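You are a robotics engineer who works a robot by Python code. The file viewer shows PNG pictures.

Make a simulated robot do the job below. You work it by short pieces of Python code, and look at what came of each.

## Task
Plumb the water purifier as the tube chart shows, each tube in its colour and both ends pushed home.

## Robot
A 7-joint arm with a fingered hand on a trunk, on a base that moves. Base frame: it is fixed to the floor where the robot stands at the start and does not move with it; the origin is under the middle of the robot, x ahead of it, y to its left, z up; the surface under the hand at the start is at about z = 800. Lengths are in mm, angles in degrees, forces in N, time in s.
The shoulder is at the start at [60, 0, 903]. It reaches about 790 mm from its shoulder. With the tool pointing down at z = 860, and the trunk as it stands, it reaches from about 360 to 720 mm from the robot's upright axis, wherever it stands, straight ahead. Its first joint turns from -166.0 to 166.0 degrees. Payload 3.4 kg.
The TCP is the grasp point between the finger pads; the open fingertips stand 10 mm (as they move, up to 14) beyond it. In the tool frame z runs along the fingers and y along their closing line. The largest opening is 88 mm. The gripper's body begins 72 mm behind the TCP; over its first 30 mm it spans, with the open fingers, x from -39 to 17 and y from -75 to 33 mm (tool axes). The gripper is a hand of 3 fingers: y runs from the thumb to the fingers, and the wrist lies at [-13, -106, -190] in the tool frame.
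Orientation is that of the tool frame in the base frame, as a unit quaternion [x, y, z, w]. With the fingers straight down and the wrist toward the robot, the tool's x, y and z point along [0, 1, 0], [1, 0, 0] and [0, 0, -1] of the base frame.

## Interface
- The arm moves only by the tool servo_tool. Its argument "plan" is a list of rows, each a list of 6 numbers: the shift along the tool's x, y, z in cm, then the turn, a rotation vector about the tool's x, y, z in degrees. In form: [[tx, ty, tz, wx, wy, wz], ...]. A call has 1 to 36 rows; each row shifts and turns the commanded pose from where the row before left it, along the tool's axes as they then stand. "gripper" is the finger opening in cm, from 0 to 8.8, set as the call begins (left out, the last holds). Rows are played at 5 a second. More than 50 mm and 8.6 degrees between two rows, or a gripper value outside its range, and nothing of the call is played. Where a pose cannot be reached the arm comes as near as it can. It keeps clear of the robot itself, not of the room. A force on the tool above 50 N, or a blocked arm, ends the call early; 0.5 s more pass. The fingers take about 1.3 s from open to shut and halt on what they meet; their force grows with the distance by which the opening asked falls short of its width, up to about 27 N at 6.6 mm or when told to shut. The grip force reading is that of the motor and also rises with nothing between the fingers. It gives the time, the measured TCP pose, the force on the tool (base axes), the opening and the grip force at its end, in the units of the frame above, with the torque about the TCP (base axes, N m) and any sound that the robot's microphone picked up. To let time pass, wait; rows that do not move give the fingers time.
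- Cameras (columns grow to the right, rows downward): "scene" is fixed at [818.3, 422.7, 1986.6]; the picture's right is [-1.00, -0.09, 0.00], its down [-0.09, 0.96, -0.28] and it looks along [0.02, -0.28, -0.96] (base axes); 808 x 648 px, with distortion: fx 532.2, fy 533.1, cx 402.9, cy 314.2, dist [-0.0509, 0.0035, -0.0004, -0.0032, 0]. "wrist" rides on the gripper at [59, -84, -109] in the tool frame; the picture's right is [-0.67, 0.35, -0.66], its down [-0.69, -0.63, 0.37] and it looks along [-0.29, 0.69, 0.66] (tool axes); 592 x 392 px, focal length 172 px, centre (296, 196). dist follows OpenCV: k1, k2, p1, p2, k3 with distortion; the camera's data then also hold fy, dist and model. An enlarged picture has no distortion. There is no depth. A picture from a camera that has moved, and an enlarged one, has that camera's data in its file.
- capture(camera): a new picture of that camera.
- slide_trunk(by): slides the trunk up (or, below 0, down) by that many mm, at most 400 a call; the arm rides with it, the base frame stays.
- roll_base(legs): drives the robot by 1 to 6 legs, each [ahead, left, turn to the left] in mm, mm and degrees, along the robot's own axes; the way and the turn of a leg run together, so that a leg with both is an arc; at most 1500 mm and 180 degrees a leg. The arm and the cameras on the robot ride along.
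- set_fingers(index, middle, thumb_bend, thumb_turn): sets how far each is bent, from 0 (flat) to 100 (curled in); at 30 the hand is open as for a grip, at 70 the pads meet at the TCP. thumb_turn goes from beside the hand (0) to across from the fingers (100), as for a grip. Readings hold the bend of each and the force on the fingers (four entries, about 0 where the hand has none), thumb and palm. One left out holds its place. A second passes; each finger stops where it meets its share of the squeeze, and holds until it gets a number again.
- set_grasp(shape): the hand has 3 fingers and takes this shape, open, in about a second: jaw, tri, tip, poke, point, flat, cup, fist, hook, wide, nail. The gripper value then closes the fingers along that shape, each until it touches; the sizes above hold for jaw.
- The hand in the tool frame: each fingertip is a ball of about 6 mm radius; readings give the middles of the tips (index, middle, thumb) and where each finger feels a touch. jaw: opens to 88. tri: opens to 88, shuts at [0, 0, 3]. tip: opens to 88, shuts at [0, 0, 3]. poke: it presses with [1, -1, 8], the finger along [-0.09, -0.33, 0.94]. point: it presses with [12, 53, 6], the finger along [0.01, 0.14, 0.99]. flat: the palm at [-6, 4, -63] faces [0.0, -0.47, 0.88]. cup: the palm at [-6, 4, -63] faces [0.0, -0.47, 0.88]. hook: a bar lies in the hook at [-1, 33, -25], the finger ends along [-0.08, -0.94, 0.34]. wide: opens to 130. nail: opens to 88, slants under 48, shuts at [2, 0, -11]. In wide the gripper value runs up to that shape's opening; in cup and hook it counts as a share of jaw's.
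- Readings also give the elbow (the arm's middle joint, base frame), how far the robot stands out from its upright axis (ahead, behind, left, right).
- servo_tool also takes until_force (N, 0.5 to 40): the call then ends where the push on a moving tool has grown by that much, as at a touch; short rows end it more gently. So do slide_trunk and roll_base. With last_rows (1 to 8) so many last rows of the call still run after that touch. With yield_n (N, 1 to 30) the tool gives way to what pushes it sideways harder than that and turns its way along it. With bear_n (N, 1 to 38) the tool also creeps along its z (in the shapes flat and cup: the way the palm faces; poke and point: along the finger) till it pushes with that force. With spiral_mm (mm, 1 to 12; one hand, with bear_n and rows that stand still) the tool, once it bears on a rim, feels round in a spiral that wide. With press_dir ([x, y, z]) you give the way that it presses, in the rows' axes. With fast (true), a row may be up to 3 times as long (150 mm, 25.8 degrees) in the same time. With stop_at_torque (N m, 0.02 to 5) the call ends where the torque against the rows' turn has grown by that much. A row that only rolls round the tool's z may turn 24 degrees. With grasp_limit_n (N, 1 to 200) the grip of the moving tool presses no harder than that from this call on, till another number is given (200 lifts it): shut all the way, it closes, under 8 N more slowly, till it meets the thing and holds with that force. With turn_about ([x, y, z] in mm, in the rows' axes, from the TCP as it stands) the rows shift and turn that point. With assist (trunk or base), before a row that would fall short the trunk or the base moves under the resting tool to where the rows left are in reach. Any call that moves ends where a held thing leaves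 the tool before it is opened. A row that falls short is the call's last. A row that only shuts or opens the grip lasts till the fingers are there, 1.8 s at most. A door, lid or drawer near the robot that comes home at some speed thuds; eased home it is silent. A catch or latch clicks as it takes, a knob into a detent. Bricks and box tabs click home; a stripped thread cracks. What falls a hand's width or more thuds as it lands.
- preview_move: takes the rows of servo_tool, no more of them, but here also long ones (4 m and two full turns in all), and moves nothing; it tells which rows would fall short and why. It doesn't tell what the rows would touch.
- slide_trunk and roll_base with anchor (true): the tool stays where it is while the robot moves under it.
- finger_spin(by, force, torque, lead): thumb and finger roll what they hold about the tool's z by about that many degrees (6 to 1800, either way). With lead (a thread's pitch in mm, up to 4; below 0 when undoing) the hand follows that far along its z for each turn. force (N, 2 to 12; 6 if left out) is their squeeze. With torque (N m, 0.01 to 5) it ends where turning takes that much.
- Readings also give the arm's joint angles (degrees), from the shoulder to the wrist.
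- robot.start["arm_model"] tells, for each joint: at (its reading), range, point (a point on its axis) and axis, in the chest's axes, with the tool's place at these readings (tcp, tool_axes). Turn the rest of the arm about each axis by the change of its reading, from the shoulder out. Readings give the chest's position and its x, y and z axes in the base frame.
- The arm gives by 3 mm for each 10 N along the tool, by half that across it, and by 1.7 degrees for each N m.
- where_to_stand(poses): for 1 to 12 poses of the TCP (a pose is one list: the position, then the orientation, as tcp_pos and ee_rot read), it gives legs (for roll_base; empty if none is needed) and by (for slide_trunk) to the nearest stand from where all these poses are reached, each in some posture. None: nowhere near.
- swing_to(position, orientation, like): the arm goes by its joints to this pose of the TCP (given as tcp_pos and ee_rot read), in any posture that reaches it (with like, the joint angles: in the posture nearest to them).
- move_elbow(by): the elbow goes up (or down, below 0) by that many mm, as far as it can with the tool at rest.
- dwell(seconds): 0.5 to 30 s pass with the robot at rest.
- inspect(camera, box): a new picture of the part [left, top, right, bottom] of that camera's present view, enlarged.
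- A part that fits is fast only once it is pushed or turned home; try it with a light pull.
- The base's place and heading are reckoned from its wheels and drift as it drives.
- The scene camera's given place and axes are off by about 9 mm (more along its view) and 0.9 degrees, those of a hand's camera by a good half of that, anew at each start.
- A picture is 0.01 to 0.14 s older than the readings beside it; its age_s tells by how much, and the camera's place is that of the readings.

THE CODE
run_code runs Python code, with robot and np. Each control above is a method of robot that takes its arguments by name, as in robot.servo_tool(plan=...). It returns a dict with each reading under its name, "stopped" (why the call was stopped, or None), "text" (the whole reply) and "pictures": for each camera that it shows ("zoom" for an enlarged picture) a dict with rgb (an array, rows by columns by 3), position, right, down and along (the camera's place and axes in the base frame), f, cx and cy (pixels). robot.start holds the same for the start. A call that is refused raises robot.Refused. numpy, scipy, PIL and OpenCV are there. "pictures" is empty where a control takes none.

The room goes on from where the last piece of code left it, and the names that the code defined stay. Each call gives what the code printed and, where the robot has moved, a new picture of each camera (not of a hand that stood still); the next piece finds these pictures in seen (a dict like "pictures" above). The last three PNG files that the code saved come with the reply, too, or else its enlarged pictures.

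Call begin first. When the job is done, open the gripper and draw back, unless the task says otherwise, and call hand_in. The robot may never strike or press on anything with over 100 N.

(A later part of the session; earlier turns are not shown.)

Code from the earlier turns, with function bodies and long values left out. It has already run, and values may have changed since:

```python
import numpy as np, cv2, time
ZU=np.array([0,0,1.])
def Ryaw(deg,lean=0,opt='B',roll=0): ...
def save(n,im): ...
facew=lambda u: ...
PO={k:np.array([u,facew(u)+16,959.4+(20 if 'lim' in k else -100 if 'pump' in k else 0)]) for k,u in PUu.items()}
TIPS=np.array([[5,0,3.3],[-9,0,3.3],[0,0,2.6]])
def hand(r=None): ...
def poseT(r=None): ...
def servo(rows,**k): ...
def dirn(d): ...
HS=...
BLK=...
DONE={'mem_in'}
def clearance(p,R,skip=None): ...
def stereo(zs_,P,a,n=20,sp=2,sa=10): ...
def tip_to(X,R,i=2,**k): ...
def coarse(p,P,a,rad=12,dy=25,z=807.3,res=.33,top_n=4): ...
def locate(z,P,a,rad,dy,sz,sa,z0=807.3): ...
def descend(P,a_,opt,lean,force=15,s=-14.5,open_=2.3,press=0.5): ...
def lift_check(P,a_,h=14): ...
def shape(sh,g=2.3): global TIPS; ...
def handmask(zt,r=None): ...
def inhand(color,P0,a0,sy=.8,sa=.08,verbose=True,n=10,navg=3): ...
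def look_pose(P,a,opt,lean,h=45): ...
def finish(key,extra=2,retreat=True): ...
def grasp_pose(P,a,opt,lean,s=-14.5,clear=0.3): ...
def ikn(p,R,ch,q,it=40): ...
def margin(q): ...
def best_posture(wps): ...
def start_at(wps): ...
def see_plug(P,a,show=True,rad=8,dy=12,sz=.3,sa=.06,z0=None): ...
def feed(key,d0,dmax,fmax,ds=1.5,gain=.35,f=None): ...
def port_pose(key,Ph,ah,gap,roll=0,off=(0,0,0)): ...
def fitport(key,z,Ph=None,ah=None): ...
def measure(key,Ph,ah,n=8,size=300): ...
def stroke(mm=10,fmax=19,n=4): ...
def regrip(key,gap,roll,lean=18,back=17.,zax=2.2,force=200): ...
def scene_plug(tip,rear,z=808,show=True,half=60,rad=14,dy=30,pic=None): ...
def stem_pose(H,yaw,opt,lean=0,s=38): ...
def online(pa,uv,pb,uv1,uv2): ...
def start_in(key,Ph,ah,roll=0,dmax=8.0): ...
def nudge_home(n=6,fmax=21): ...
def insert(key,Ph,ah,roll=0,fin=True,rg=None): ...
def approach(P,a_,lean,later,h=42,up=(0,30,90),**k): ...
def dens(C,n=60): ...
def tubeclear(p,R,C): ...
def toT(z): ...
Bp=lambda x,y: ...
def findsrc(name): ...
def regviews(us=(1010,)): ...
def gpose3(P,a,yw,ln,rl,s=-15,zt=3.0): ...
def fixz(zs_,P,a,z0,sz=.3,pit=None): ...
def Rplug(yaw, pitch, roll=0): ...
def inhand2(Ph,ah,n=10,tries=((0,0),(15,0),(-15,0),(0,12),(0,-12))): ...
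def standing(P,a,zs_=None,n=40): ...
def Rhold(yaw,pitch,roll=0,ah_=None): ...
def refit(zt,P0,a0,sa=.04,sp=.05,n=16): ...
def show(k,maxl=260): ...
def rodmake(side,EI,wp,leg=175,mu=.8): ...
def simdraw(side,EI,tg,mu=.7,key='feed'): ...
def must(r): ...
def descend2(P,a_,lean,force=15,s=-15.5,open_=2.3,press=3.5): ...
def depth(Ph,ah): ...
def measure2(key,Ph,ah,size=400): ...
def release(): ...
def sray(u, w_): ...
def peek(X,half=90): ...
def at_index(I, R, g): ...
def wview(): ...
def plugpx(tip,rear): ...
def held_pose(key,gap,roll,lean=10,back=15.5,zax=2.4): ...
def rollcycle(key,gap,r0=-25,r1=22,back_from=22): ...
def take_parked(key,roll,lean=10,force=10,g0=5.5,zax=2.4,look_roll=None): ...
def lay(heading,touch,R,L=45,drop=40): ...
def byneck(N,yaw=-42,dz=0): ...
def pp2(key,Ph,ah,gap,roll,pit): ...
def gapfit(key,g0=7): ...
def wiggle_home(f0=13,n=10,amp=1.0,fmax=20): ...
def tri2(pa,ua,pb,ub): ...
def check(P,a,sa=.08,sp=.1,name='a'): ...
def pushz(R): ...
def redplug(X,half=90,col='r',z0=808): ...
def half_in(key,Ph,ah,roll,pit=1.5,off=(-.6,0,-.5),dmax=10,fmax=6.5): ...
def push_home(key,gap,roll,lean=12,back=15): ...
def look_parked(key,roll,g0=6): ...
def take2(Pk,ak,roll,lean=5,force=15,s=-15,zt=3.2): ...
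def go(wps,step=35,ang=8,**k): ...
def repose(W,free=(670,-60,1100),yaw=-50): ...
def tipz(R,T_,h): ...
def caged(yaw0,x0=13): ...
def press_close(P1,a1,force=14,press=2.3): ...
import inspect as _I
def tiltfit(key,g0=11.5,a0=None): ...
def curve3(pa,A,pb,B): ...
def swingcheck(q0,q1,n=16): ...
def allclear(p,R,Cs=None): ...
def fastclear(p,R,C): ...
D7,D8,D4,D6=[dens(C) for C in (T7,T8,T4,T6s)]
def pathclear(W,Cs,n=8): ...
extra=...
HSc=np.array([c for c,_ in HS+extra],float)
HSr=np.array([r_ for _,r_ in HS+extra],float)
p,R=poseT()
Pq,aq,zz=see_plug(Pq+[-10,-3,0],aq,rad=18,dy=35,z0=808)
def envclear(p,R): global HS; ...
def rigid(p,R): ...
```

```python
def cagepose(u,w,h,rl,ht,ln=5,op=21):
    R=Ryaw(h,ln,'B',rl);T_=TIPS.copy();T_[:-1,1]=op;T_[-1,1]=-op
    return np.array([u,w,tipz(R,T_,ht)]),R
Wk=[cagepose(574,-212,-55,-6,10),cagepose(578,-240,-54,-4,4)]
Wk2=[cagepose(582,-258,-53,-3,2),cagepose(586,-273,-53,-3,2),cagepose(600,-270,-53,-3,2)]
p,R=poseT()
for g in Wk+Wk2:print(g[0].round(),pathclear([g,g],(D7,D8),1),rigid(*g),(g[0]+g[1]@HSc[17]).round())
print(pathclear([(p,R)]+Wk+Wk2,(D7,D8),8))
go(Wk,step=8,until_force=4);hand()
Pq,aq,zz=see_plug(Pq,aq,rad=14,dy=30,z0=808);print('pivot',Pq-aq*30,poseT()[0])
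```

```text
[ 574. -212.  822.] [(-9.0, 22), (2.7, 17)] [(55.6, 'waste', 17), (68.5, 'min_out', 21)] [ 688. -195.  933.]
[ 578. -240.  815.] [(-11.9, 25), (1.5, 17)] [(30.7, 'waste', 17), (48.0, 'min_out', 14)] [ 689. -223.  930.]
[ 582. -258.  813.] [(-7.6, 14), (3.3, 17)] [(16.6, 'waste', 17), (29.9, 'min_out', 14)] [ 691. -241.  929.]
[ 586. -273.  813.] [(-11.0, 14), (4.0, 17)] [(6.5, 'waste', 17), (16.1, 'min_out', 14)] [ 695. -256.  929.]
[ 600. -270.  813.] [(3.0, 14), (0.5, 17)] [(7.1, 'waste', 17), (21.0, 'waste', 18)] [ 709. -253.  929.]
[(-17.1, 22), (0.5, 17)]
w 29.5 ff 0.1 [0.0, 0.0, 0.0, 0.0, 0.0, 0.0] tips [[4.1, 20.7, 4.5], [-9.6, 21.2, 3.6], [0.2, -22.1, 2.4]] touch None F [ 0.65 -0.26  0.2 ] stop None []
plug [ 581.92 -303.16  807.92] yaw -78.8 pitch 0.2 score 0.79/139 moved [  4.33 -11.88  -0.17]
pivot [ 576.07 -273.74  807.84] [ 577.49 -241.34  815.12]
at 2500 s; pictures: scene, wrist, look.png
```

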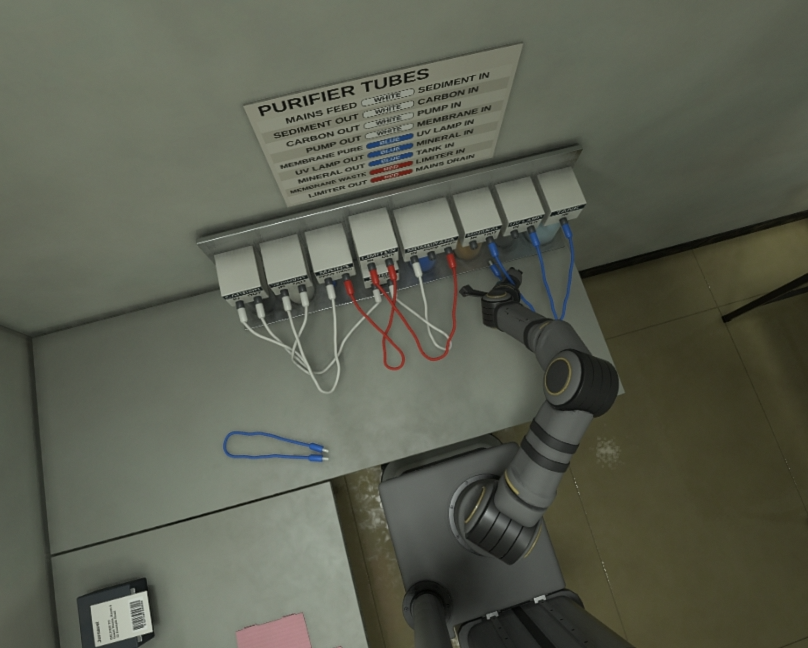

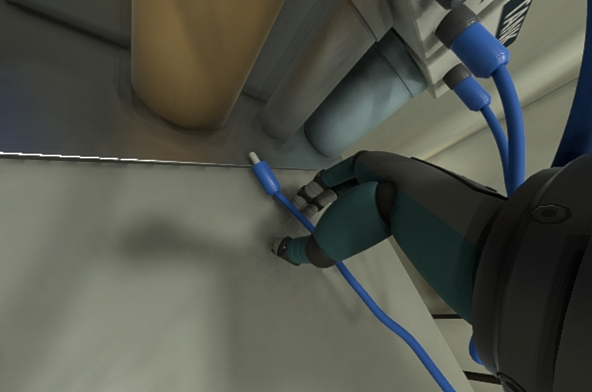

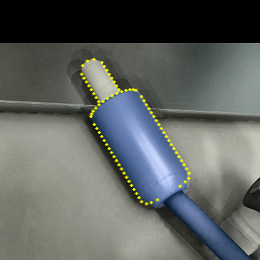

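```python
Wk2=[cagepose(582,-254,-53,-3,1.5),cagepose(593,-262,-53,-3,1.5),cagepose(604,-266,-53,-3,1.5)]
for g in Wk2:print(g[0].round(),pathclear([g,g],(D7,D8),1),rigid(*g),(g[0]+g[1]@HSc[17]).round())
go(Wk2,step=4,until_force=4);hand()
Pq,aq,zz=see_plug(Pq+[15,0,0],aq,rad=16,dy=35,z0=808);print('pivot',Pq-aq*30,poseT()[0])
```

```text
[ 582. -254.  812.] [(-5.8, 25), (2.7, 17)] [(19.9, 'waste', 17), (33.9, 'min_out', 14)] [ 691. -237.  929.]
[ 593. -262.  812.] [(0.1, 14), (-0.6, 17)] [(12.3, 'waste', 17), (28.4, 'min_out', 14)] [ 702. -245.  929.]
[ 604. -266.  812.] [(8.3, 14), (0.4, 17)] [(10.6, 'waste', 17), (23.7, 'waste', 18)] [ 713. -249.  929.]
w 30.4 ff 0.1 [0.0, 0.1, 0.0, 0.0, 0.0, 0.0] tips [[4.9, 20.8, 2.8], [-9.6, 21.2, 3.6], [0.2, -22.1, 2.4]] touch None F [-0.04  0.45 -0.2 ] stop stopped in row 11: the force on the tool changed by as much as was asked; the commanded pose now lies on the row's line, as far along as the tool got []
plug [ 601.17 -302.66  808.49] yaw -85.8 pitch -0.5 score 0.81/139 moved [4.25 0.51 0.57]
pivot [ 598.99 -272.74  808.73] [ 595.54 -260.32  812.24]
at 2503 s; pictures: scene, wrist, look.png
```

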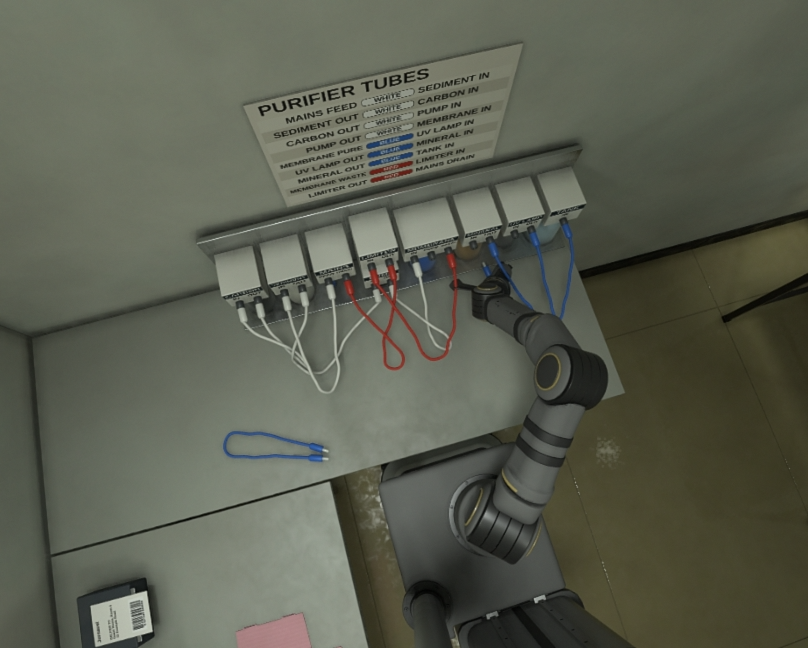

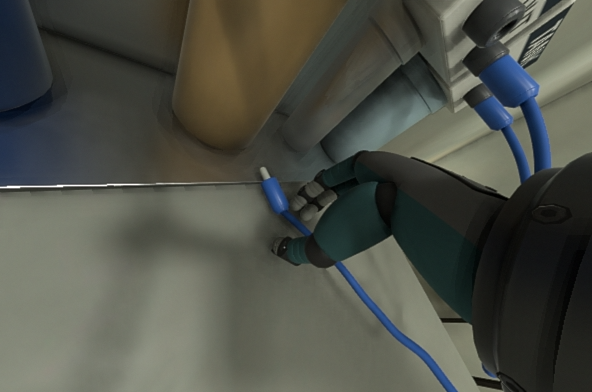

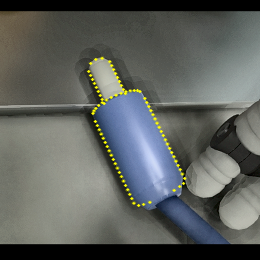

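```python
p,R=poseT();go([(p+[0,4,0.5],R)],step=4)
servo([[0]*6]*5,gripper=0,grasp_limit_n=10);hand()
save('a',peek(poseT()[0]+[0,-15,0],50))
p,R=poseT();go([(p+[-6,16,1],R),(p+[-8,36,1],R)],step=4,until_force=5);servo([[0]*6]*2);hand()
Pq,aq,zz=see_plug(Pq+[-6,36,0],aq,rad=20,dy=40,z0=808);print('pivot',Pq-aq*30,poseT()[0])
```

```text
w 0.1 ff 9.3 [0.0, 0.0, 0.1, 0.0, 0.0, 0.0] tips [[2.2, 2.3, 2.8], [-10.8, -1.5, 3.4], [-1.2, -9.0, 3.2]] touch None F [-0.05 -0.41  0.4 ] stop None []
w 0.1 ff 9.9 [0.0, 0.1, 0.0, 0.2, 0.0, 0.0] tips [[2.2, 2.3, 2.8], [-10.8, -1.5, 3.4], [-0.6, -8.0, 2.5]] touch None F [-0.07 -0.19  0.5 ] stop None []
plug [ 596.44 -262.51  807.76] yaw -104.9 pitch -0.2 score 0.85/134 moved [ 1.27  4.14 -0.73]
pivot [ 604.13 -233.52  807.89] [ 586.75 -220.23  814.29]
at 2509 s; pictures: scene, wrist, a.png, look.png
```

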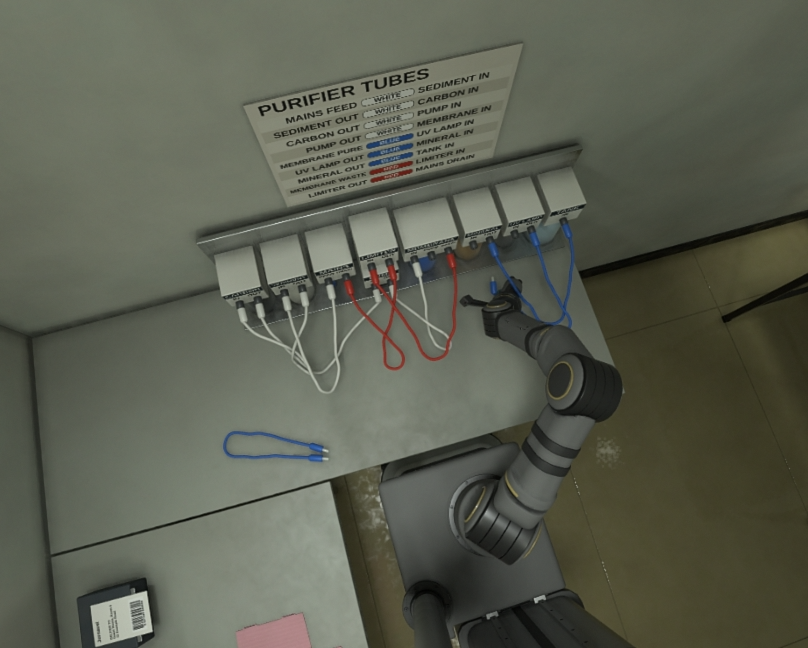

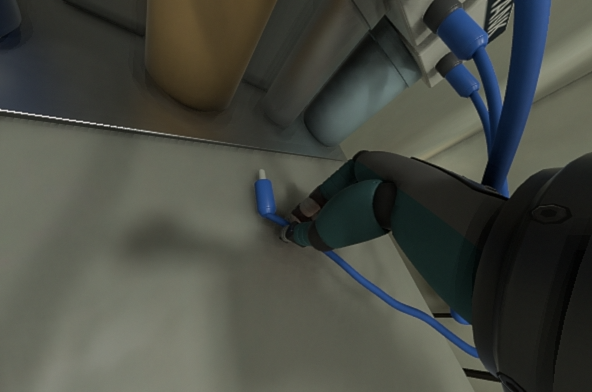

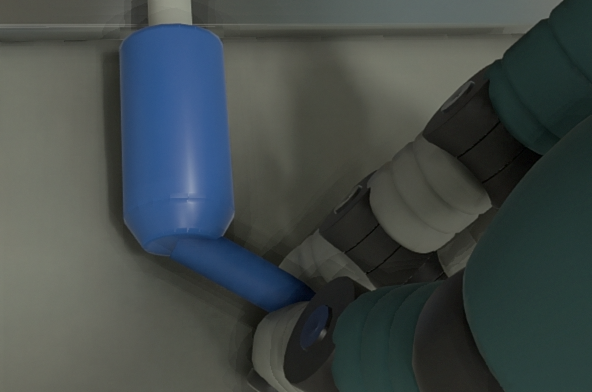

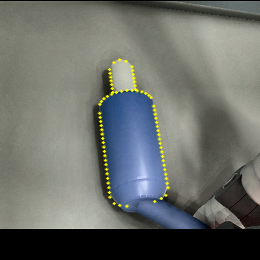

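```python
servo([[0]*6]*6,gripper=3.0);hand()
Pq,aq,zz=see_plug(Pq+[-10,-12,0],dirn(-92),rad=26,dy=40,z0=808);print('pivot',Pq-aq*30,poseT()[0])
```

```text
w 29.7 ff 0.0 [0.0, 0.0, 0.1, 0.0, 0.0, 0.0] tips [[4.3, 20.6, 3.3], [-9.6, 20.4, 3.0], [0.0, -22.7, 3.4]] touch None F [ 0.13  0.59 -0.4 ] stop None []
plug [ 601.33 -268.16  808.04] yaw -108.2 pitch -0.1 score 0.83/131 moved [14.89  6.35  0.28]
pivot [ 610.7  -239.66  808.09] [ 586.54 -220.03  814.33]
at 2511 s; pictures: scene, wrist, look.png
```

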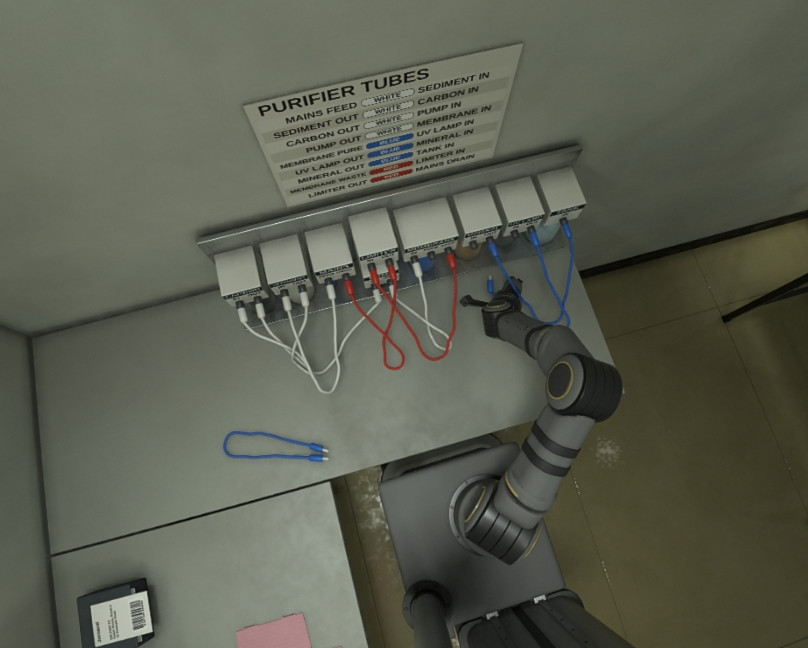

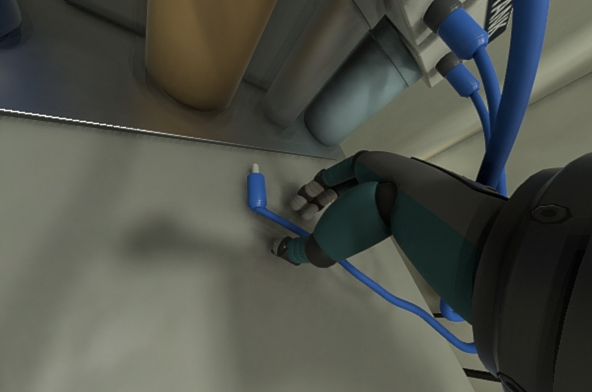

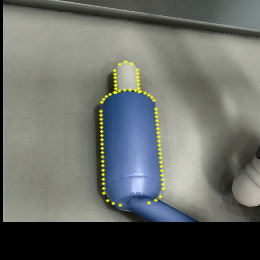

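```python
servo([[0]*6]*6,gripper=0,grasp_limit_n=10);hand()
Pq,aq,zz=see_plug(Pq,aq,rad=14,dy=25,z0=808)
p,R=poseT();piv=Pq-aq*30;tip=Pq+aq*13;offp=piv-p;h0=np.degrees(np.arctan2(aq[1],aq[0]))
def pv(h,ph):return np.r_[tip[:2],808]-43*np.cos(np.radians(ph))*dirn(h)+ZU*max(0,43*np.sin(np.radians(ph))-3)
Wd=[(pv(h,ph)-offp,R) for h,ph in ((h0,15),(h0,33),(h0+14,33),(h0+28,33),(-62,33),(-62,15),(-62,0))]
print([w[0].round() for w in Wd])
go(Wd,step=5,until_force=6);servo([[0]*6]*2);hand()
Pq,aq,zz=see_plug(pv(-62,0)+dirn(-62)*30,dirn(-68),rad=18,dy=35,z0=808);print('pivot',Pq-aq*30,poseT()[0])
```

```text
w 0.0 ff 9.7 [0.0, 0.0, 0.0, 0.1, 0.0, 0.1] tips [[4.3, 3.4, 3.7], [-8.8, 1.5, 2.0], [-0.1, -5.0, 3.2]] touch None F [-0.04 -0.09 -0.2 ] stop None []
plug [ 601.04 -269.13  807.87] yaw -107.4 pitch 0.2 score 0.83/131 moved [-0.28 -0.97 -0.17]
[array([ 586., -221.,  823.]), array([ 584., -227.,  835.]), array([ 576., -225.,  835.]), array([ 567., -226.,  835.]), array([ 557., -229.,  835.]), array([ 554., -224.,  823.]), array([ 553., -223.,  815.])]
w 0.0 ff 9.7 [0.0, 0.0, 0.0, 0.0, 0.1, 0.0] tips [[4.3, 3.4, 3.7], [-9.3, -0.4, 2.2], [-0.1, -5.0, 3.2]] touch None F [ 0.28 -0.65  0.9 ] stop None []
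plug [ 587.97 -271.6   807.54] yaw -64.2 pitch -0.3 score 0.90/131 moved [-3.08 -1.54 -0.46]
pivot [ 574.91 -244.59  807.72] [ 552.84 -223.6   814.02]
at 2518 s; pictures: scene, wrist, look.png
```

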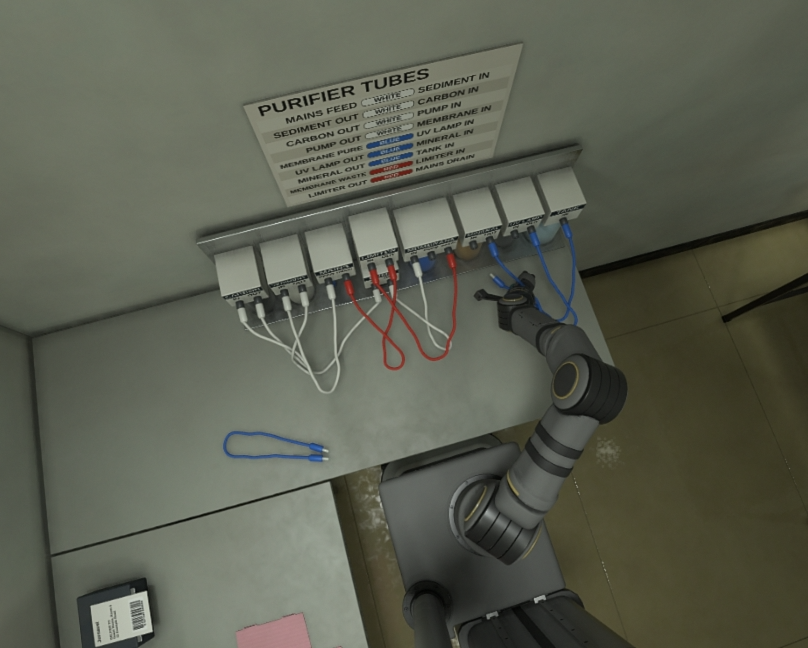

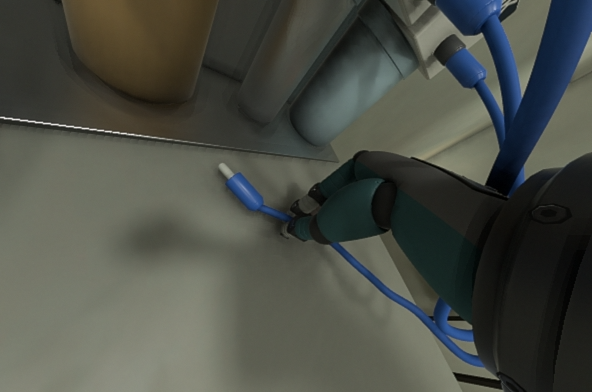

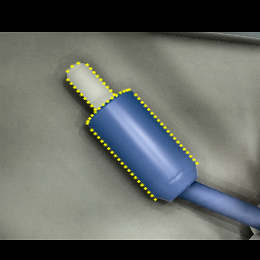

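```python
servo([[0]*6]*6,gripper=2.8);hand()
Pq,aq,zz=see_plug(Pq+[5,0,0],aq,rad=18,dy=25,z0=808);print('pivot',Pq-aq*30,poseT()[0])
g=grasp_pose(Pq,aq,'B',5,-15.5);print(g[0].round(),pathclear([g,g],(D7,D8),1),rigid(*g),(g[0]+g[1]@HSc[17]).round())
```

```text
w 29.4 ff 0.0 [0.0, 0.1, 0.0, 0.0, 0.0, 0.0] tips [[5.0, 20.3, 2.8], [-9.3, 19.9, 3.3], [0.3, -20.9, 2.1]] touch None F [ 0.43 -0.82  0.3 ] stop None []
plug [ 595.18 -286.87  807.32] yaw -24.9 pitch -0.3 score 0.90/153 moved [  2.2  -15.28  -0.22]
pivot [ 567.97 -274.22  807.48] [ 552.84 -223.6   814.02]
[ 583. -281.  811.] [(-36.0, 14), (19.3, 17)] [(14.0, 'cans', 2), (14.6, 'cans', 4)] [ 670. -216.  929.]
at 2521 s; pictures: scene, wrist, look.png
```

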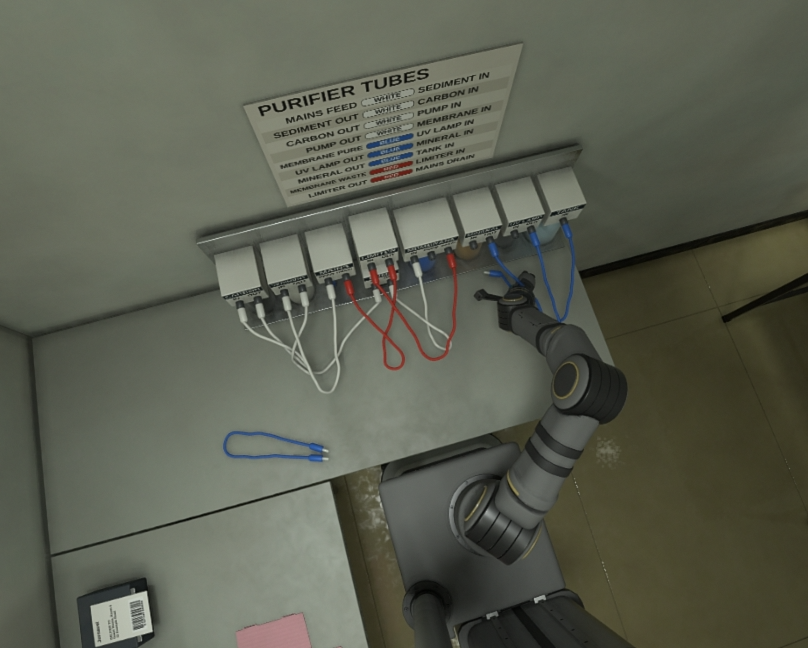

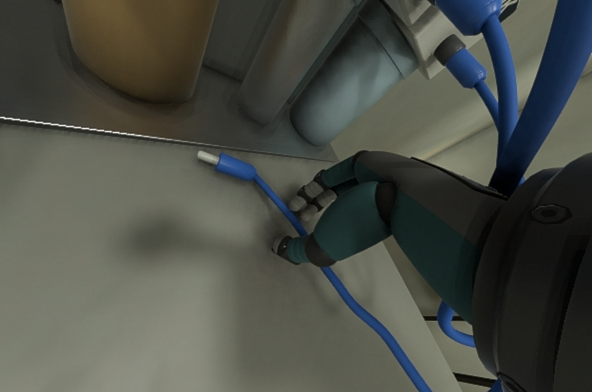

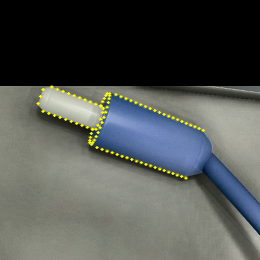

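```python
servo([[0]*6]*6,gripper=0,grasp_limit_n=10);hand()
Pq,aq,zz=see_plug(Pq+[8,4,0],aq,rad=24,dy=30,z0=808);piv=Pq-aq*30;print('pivot',piv)
p,R=poseT();d=np.array([604,-240,808])-piv;d[2]=1
go([(p+d,R)],step=4,until_force=6);servo([[0]*6]*2)
Pq,aq,zz=see_plug(Pq+d*[1,1,0]-[4,6,0],dirn(-42),rad=22,dy=40,z0=808);print('pivot',Pq-aq*30,poseT()[0])
```

```text
w 0.0 ff 9.7 [0.1, 0.0, 0.1, 0.0, 0.1, 0.1] tips [[7.1, 1.2, 3.0], [-8.2, -1.5, 3.8], [-0.2, -3.4, 3.0]] touch None F [-0.97  0.28  0.9 ] stop None []
plug [ 612.37 -284.15  807.85] yaw -54.8 pitch 2.5 score 0.33/141 moved [ 9.2  -1.28  0.53]
pivot [ 595.11 -259.65  806.54]
plug [ 612.08 -265.99  807.84] yaw -89.7 pitch 0.1 score 0.85/129 moved [-5.18  4.52 -0.  ]
pivot [ 611.91 -235.99  807.78] [ 561.7  -204.63  814.86]
at 2527 s; pictures: scene, wrist, look.png
```

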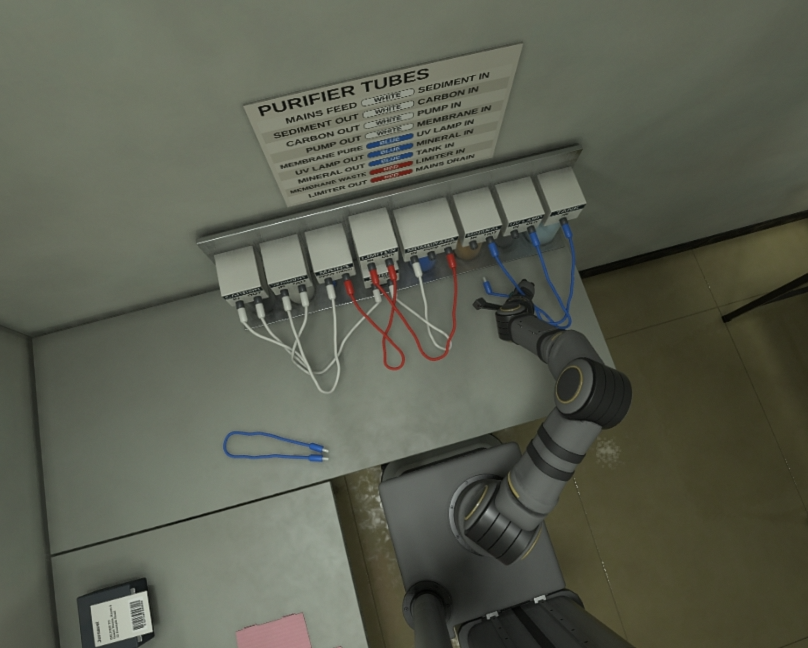

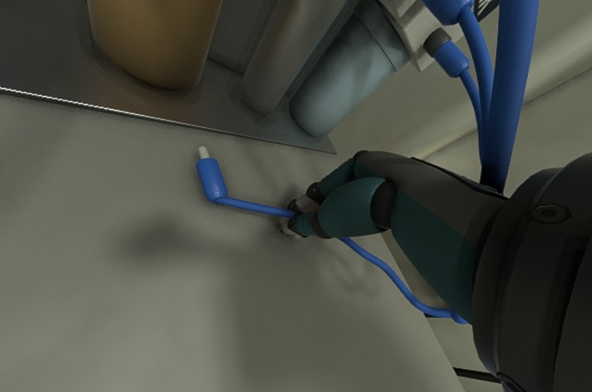

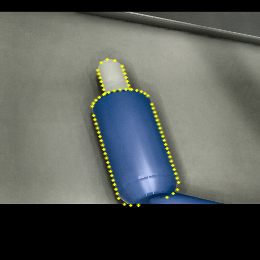

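```python
p,R=poseT();go([(p+[6,10,0],R)],step=4)
servo([[0]*6]*6,gripper=2.8);hand()
Pq,aq,zz=see_plug(Pq+[-2,-3,0],dirn(-80),rad=24,dy=40,z0=808);print('pivot',Pq-aq*30,poseT()[0])
g=grasp_pose(Pq,aq,'B',5,-15.5);print(g[0].round(),pathclear([g,g],(D7,D8),1),rigid(*g),(g[0]+g[1]@HSc[17]).round())
```

```text
w 26.5 ff 0.1 [0.1, 0.0, 0.0, 0.0, 0.0, 0.0] tips [[5.2, 20.1, 2.4], [-10.2, 19.9, 3.6], [-0.2, -20.3, 3.1]] touch None F [ 0.32 -0.02 -0.5 ] stop None []
plug [ 585.15 -281.54  808.04] yaw -56.8 pitch -0.9 score 0.28/141 moved [-24.93 -12.55   0.2 ]
pivot [ 568.71 -256.45  808.51] [ 567.12 -194.71  815.32]
[ 578. -270.  811.] [(-17.2, 14), (10.1, 17)] [(8.5, 'waste', 17), (14.1, 'min_out', 14)] [ 686. -261.  929.]
at 2531 s; pictures: scene, wrist, look.png
```

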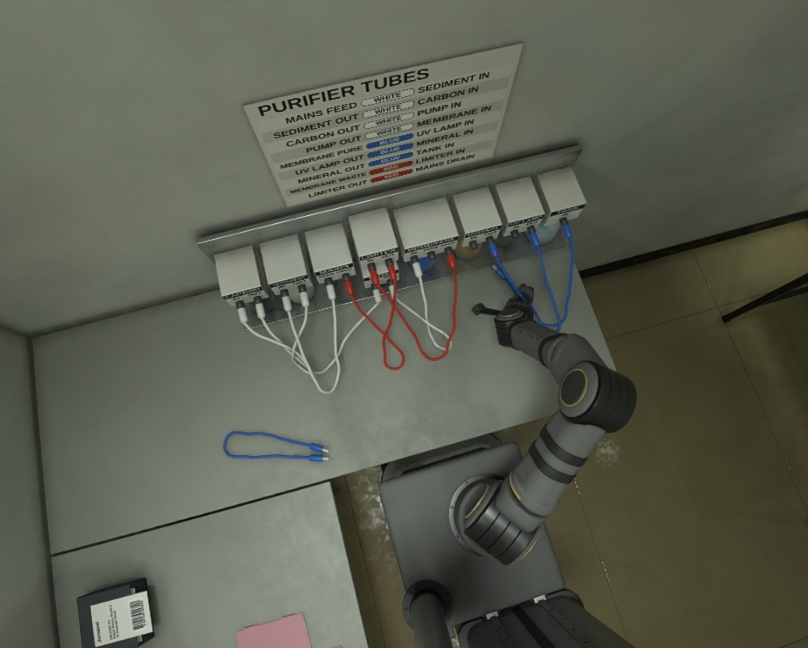

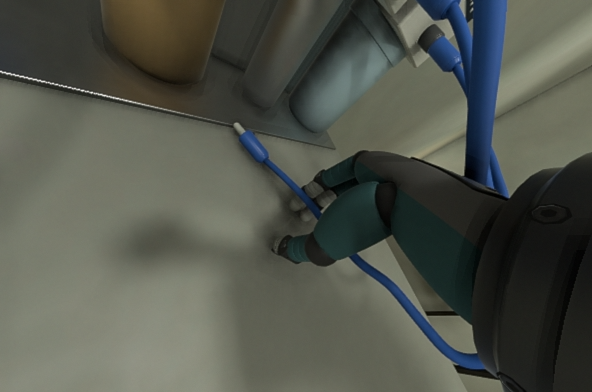

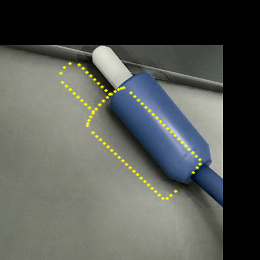

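```python
Pq,aq=plugpx((237,125),(264,160));Pq,aq,zz=see_plug(Pq,aq,z0=808);print('pivot',Pq-aq*30)
p,R=poseT();Wk=[cagepose(570,-205,-70,-2,7,op=19),cagepose(569,-225,-82,-1,4,op=19)]
for g in Wk:print(g[0].round(),pathclear([g,g],(D7,D8),1),rigid(*g),(g[0]+g[1]@HSc[17]).round())
go(Wk,step=6,ang=4,until_force=5,gripper=3.4);hand()
Pq,aq,zz=see_plug(Pq,aq,rad=16,dy=25,z0=808);print('pivot',Pq-aq*30,poseT()[0])
```

```text
plug [ 575.32 -289.63  807.88] yaw -66.1 pitch 0.1 score 0.84/139 moved [ 0.31  0.37 -0.12]
pivot [ 563.19 -262.19  807.82]
[ 570. -205.  818.] [(-10.5, 22), (10.4, 17)] [(34.0, 'waste', 17), (62.4, 'waste', 18)] [ 677. -221.  935.]
[ 569. -225.  815.] [(-11.8, 25), (19.7, 17)] [(15.8, 'waste', 17), (34.8, 'min_out', 14)] [ 668. -263.  934.]
w 32.1 ff 0.0 [0.0, 0.0, 0.0, 0.1, 0.0, 0.0] tips [[5.1, 22.6, 2.9], [-9.9, 23.1, 3.7], [1.1, -23.8, 3.2]] touch None F [0.13 1.13 0.4 ] stop None []
plug [ 580.72 -303.5   807.33] yaw -84.5 pitch 0.1 score 0.83/139 moved [  5.4  -13.87  -0.55]
pivot [ 577.84 -273.64  807.29] [ 568.59 -224.44  814.68]
at 2533 s; pictures: scene, wrist, look.png
```

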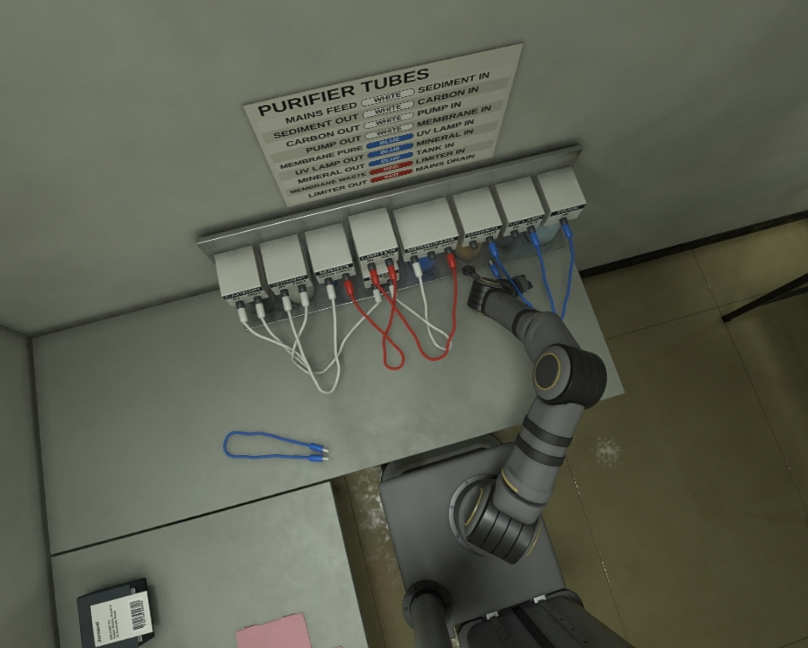

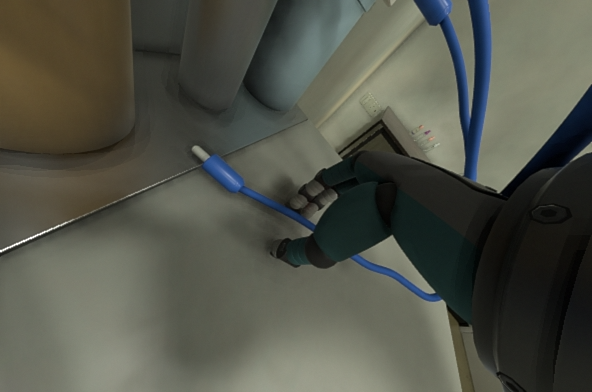

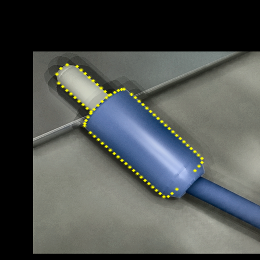

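```python
Wk=[cagepose(573,-238,-82,-1,2.5,op=19),cagepose(575,-251,-82,-1,1.5,op=19)]
for g in Wk:print(g[0].round(),pathclear([g,g],(D7,D8),1),rigid(*g),(g[0]+g[1]@HSc[17]).round())
go(Wk,step=5,ang=4,until_force=5);servo([[0]*6]*6,gripper=0,grasp_limit_n=10);hand()
Pq,aq,zz=see_plug(Pq,aq,rad=14,dy=30,z0=808);print('pivot',Pq-aq*30,poseT()[0])
Wk=[cagepose(580,-230,-86,-1,2.5,op=19),cagepose(590,-212,-90,-1,2.5,op=19)]
for g in Wk:print(g[0].round(),pathclear([g,g],(D7,D8),1),rigid(*g),(g[0]+g[1]@HSc[17]).round())
go(Wk,step=4,ang=3,until_force=5);hand()
Pq,aq,zz=see_plug(Pq+[12,39,0],dirn(-98),rad=20,dy=35,z0=808);print('pivot',Pq-aq*30,poseT()[0])
```

```text
[ 573. -238.  814.] [(-6.7, 25), (14.6, 16)] [(13.3, 'waste', 17), (23.5, 'min_out', 14)] [ 672. -276.  933.]
[ 575. -251.  813.] [(-5.0, 14), (7.1, 16)] [(10.5, 'block590', 17), (12.3, 'min_out', 14)] [ 674. -289.  932.]
w 0.2 ff 10.3 [0.0, 0.0, 0.0, 0.0, 0.1, 0.0] tips [[6.0, 1.9, 3.5], [-8.9, -2.2, 3.7], [1.1, -8.4, 4.6]] touch None F [-0.46  0.18  0.4 ] stop None []
plug [ 587.83 -304.95  808.27] yaw -90.9 pitch -1.6 score 0.84/131 moved [ 7.11 -1.45  0.94]
pivot [ 588.29 -274.96  809.12] [ 575.97 -250.15  812.95]
[ 580. -230.  814.] [(-0.9, 25), (11.1, 16)] [(10.3, 'waste', 17), (25.3, 'waste', 18)] [ 676. -275.  933.]
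[ 590. -212.  814.] [(3.8, 10), (9.1, 17)] [(6.1, 'waste', 17), (25.5, 'waste', 18)] [ 683. -264.  933.]
w 0.2 ff 10.3 [0.0, 0.0, 0.1, 0.0, 0.1, 0.0] tips [[6.0, 1.9, 3.5], [-10.5, -2.0, 2.9], [1.1, -8.4, 4.6]] touch None F [ 0.69 -0.7   0.2 ] stop None []
plug [ 592.38 -267.61  807.81] yaw -102.9 pitch -2.7 score 0.83/141 moved [-7.46 -1.66 -0.45]
pivot [ 599.05 -238.39  809.21] [ 590.26 -212.11  813.13]
at 2540 s; pictures: scene, wrist, look.png
```

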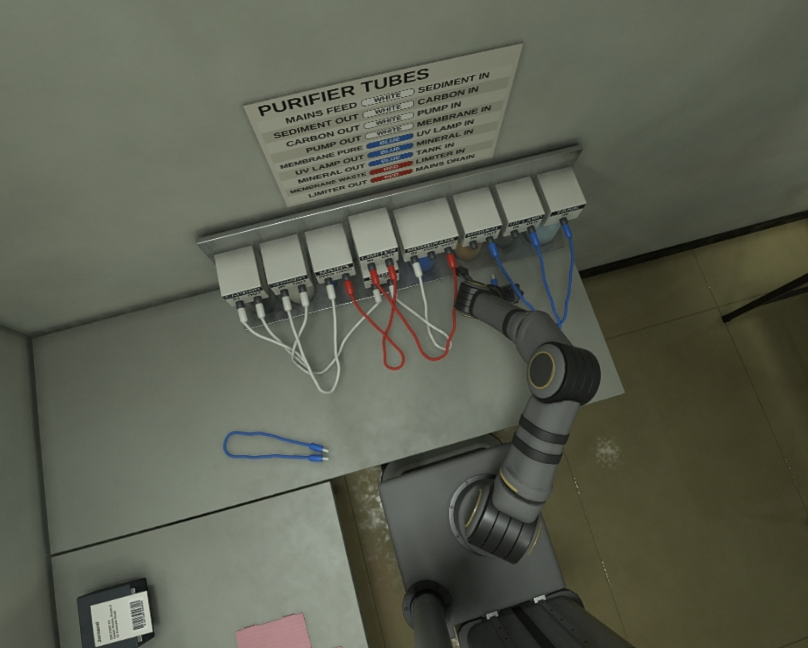

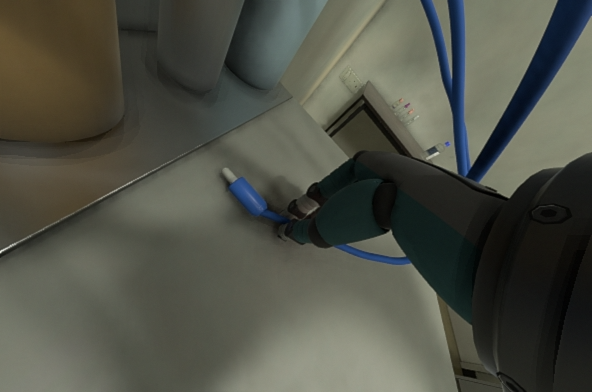

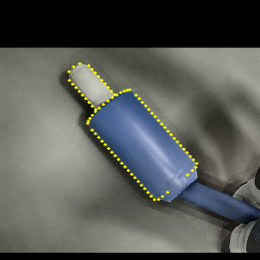

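```python
servo([[0]*6]*3,gripper=.8);servo([[0]*6]*3,gripper=1.4);servo([[0]*6]*4,gripper=2.8);hand()
Pq,aq,zz=see_plug(Pq+[-3,-8,0],aq,rad=26,dy=35,z0=808);print('pivot',Pq-aq*30,poseT()[0])
```

```text
w 28.2 ff 0.0 [0.1, 0.1, 0.1, 0.0, 0.0, 0.1] tips [[4.8, 20.1, 2.5], [-9.7, 19.1, 3.4], [-0.3, -20.2, 2.1]] touch None F [ 0.13 -0.48 -1.1 ] stop None []
plug [ 598.85 -271.31  807.76] yaw -119.9 pitch -1.1 score 0.89/125 moved [ 9.48  4.29 -0.05]
pivot [ 613.82 -245.32  808.35] [ 590.24 -212.05  812.87]
at 2544 s; pictures: scene, wrist, look.png
```

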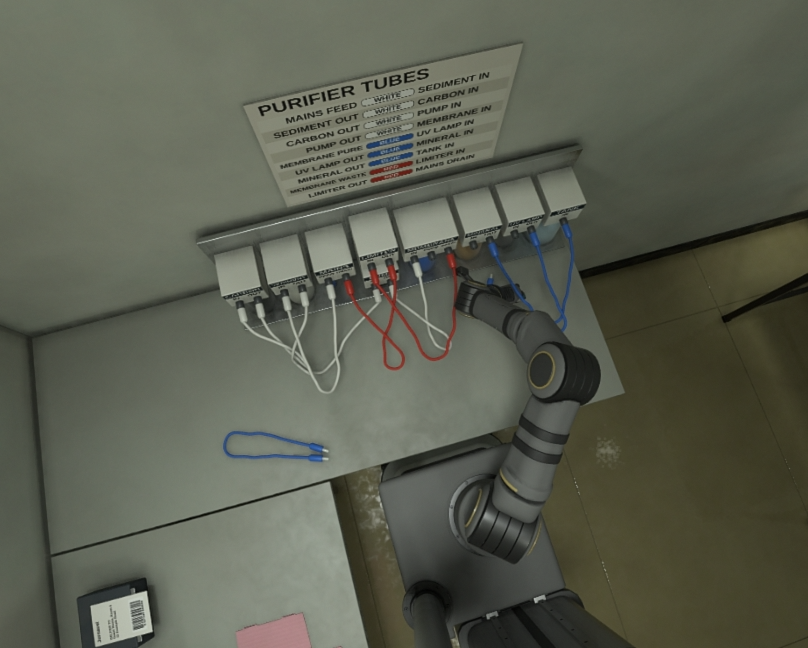

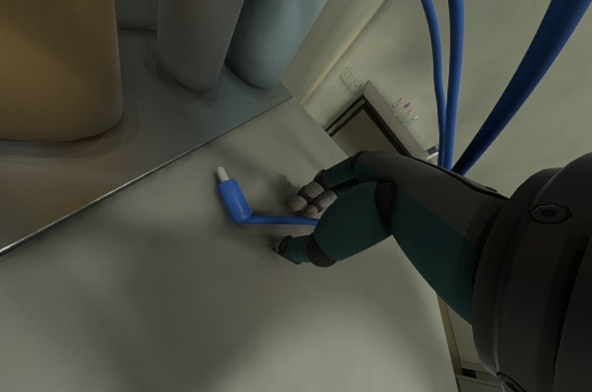

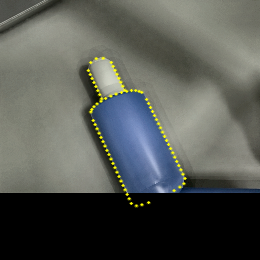

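```python
Wk=[cagepose(597,-227,-86,-2,2,op=26),cagepose(604,-244,-81,-2,1.5,op=26),cagepose(605,-253,-81,-2,1.5,op=26)]
for g in Wk:print(g[0].round(),pathclear([g,g],(D7,D8),1),rigid(*g),(g[0]+g[1]@HSc[17]).round())
servo([[0]*6]*2,gripper=4.2)
go(Wk,step=5,ang=3,until_force=4);hand()
Pq,aq,zz=see_plug(Pq,aq,rad=14,dy=30,z0=808);print('pivot',Pq-aq*30,poseT()[0])
```

```text
[ 597. -227.  813.] [(13.0, 10), (1.1, 15)] [(2.1, 'waste', 17), (14.0, 'waste', 18)] [ 696. -272.  931.]
[ 604. -244.  812.] [(19.3, 25), (-5.3, 15)] [(1.5, 'waste', 17), (4.8, 'waste', 18)] [ 706. -280.  930.]
[ 605. -253.  812.] [(20.0, 25), (-9.9, 15)] [(1.5, 'waste', 17), (2.8, 'waste', 18)] [ 707. -289.  930.]
w 42.2 ff 0.0 [0.0, 0.0, 0.0, 0.0, 0.0, 0.0] tips [[5.5, 27.1, 2.9], [-10.3, 27.1, 3.5], [0.2, -28.3, 2.1]] touch None F [ 0.35 -0.46  0.3 ] stop None []
plug [ 598.88 -271.27  808.37] yaw -119.3 pitch -0.1 score 0.83/141 moved [0.03 0.04 0.61]
pivot [ 613.55 -245.1   808.45] [ 604.67 -253.54  813.03]
at 2548 s; pictures: scene, wrist, look.png
```

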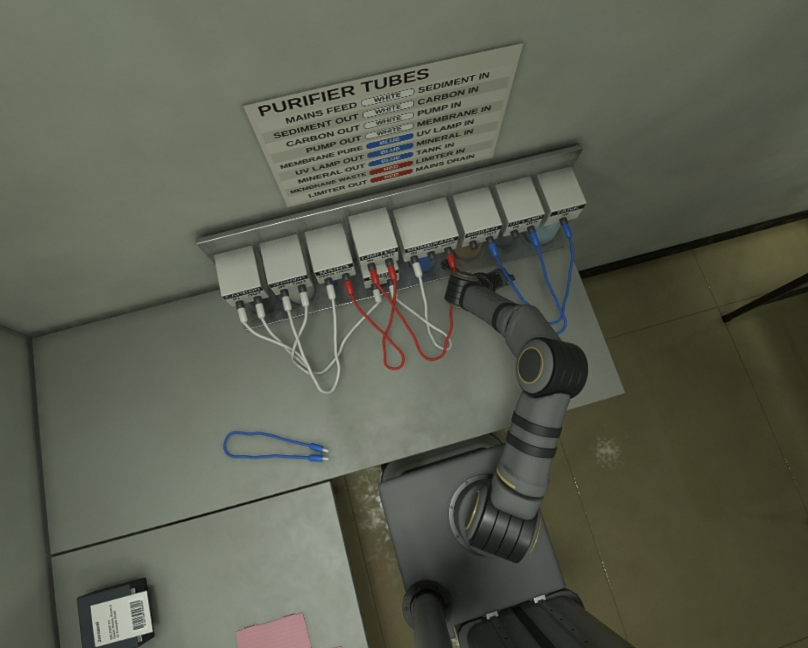

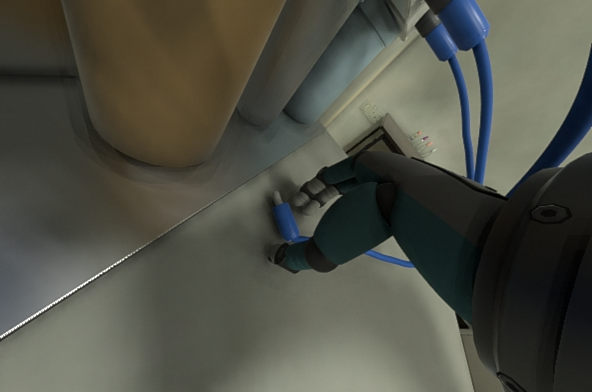

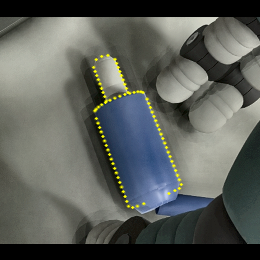

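```python
p,R=poseT()
go([(p+[-3,0,0],R)],step=2,gripper=3.4);servo([[0]*6]*2)
go([(p+[-6,-1,0],R)],step=2,gripper=2.7);servo([[0]*6]*2);hand()
Pq,aq,zz=see_plug(Pq+[-3,0,0],dirn(-102),rad=12,dy=30,z0=808);p,R=poseT();print('pivot',Pq-aq*30,p,'in hand',R.T@(Pq-p),R.T@aq)
```

```text
w 26.2 ff 0.0 [0.1, 0.0, 0.0, 0.1, 0.0, 0.1] tips [[5.1, 19.0, 2.7], [-9.7, 19.7, 3.0], [0.7, -20.5, 3.4]] touch None F [-0.41 -0.48 -0.5 ] stop None []
plug [ 593.41 -274.45  808.75] yaw -117.9 pitch -0.7 score 0.84/141 moved [-2.48 -3.18  0.38]
pivot [ 607.46 -247.95  809.14] [ 598.59 -254.79  812.99] in hand [18.15  7.97  6.19] [0.79 0.6  0.11]
at 2551 s; pictures: scene, wrist, look.png
```

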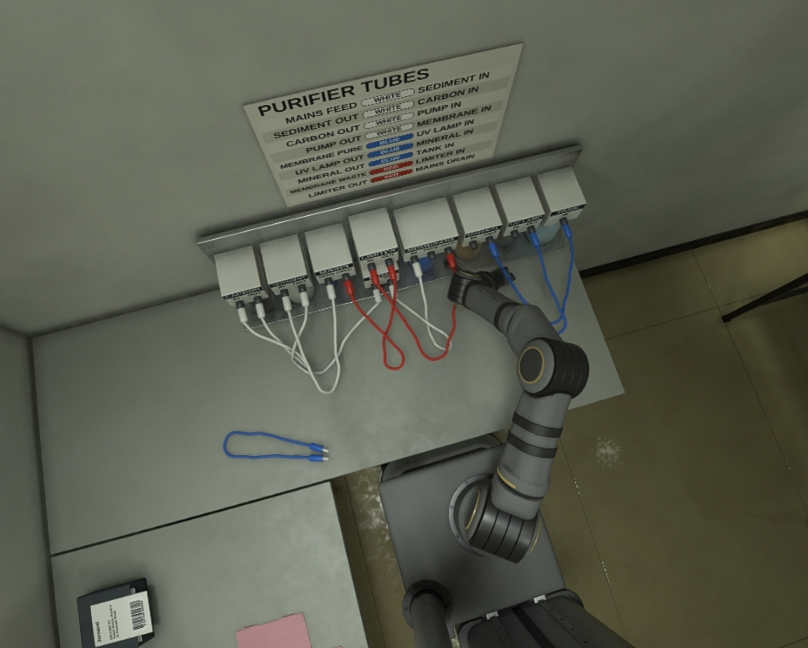

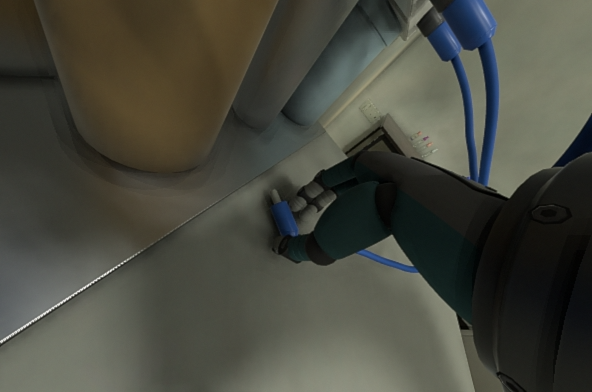

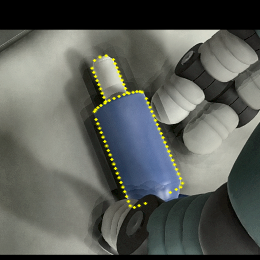

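```python
p,R=poseT();g=(p+[0,-8,0],R);print(pathclear([g,g],(D7,D8),1),rigid(*g),(g[0]+g[1]@HSc[17]).round())
go([g],step=2,until_force=4)
for op in (2.3,1.95):
    servo([[0]*6]*4,gripper=op);hand()
Pq,aq,zz=see_plug(Pq+[4,0,0],dirn(-100),rad=12,dy=30,z0=808);p,R=poseT();print('pivot',Pq-aq*30,p,'in hand',R.T@(Pq-p),R.T@aq)
```

```text
[(15.7, 25), (-10.1, 15)] [(1.2, 'waste', 17), (4.4, 'waste', 16)] [ 701. -299.  930.]
w 23.8 ff 0.2 [0.0, 0.1, 0.0, 0.1, 0.0, 0.1] tips [[5.7, 17.6, 3.6], [-8.5, 18.1, 2.9], [-0.7, -18.0, 1.8]] touch None F [ 0.13 -0.48 -0.1 ] stop None []
w 18.2 ff 0.1 [0.0, 0.1, 0.1, 0.0, 0.0, 0.0] tips [[4.8, 15.3, 2.4], [-8.4, 15.8, 4.0], [-0.1, -17.3, 2.7]] touch None F [-0.06  0.13  0.6 ] stop stopped in row 3: the held thing left the tool; the commanded pose is now the measured one []
plug [ 602.45 -280.16  808.33] yaw -79.9 pitch -0.5 score 0.82/154 moved [ 5.04 -5.71 -0.43]
pivot [ 597.18 -250.63  808.58] [ 598.52 -262.81  812.65] in hand [17.29 -1.38  5.83] [ 1.   -0.02  0.1 ]
at 2555 s; pictures: scene, wrist, look.png
```

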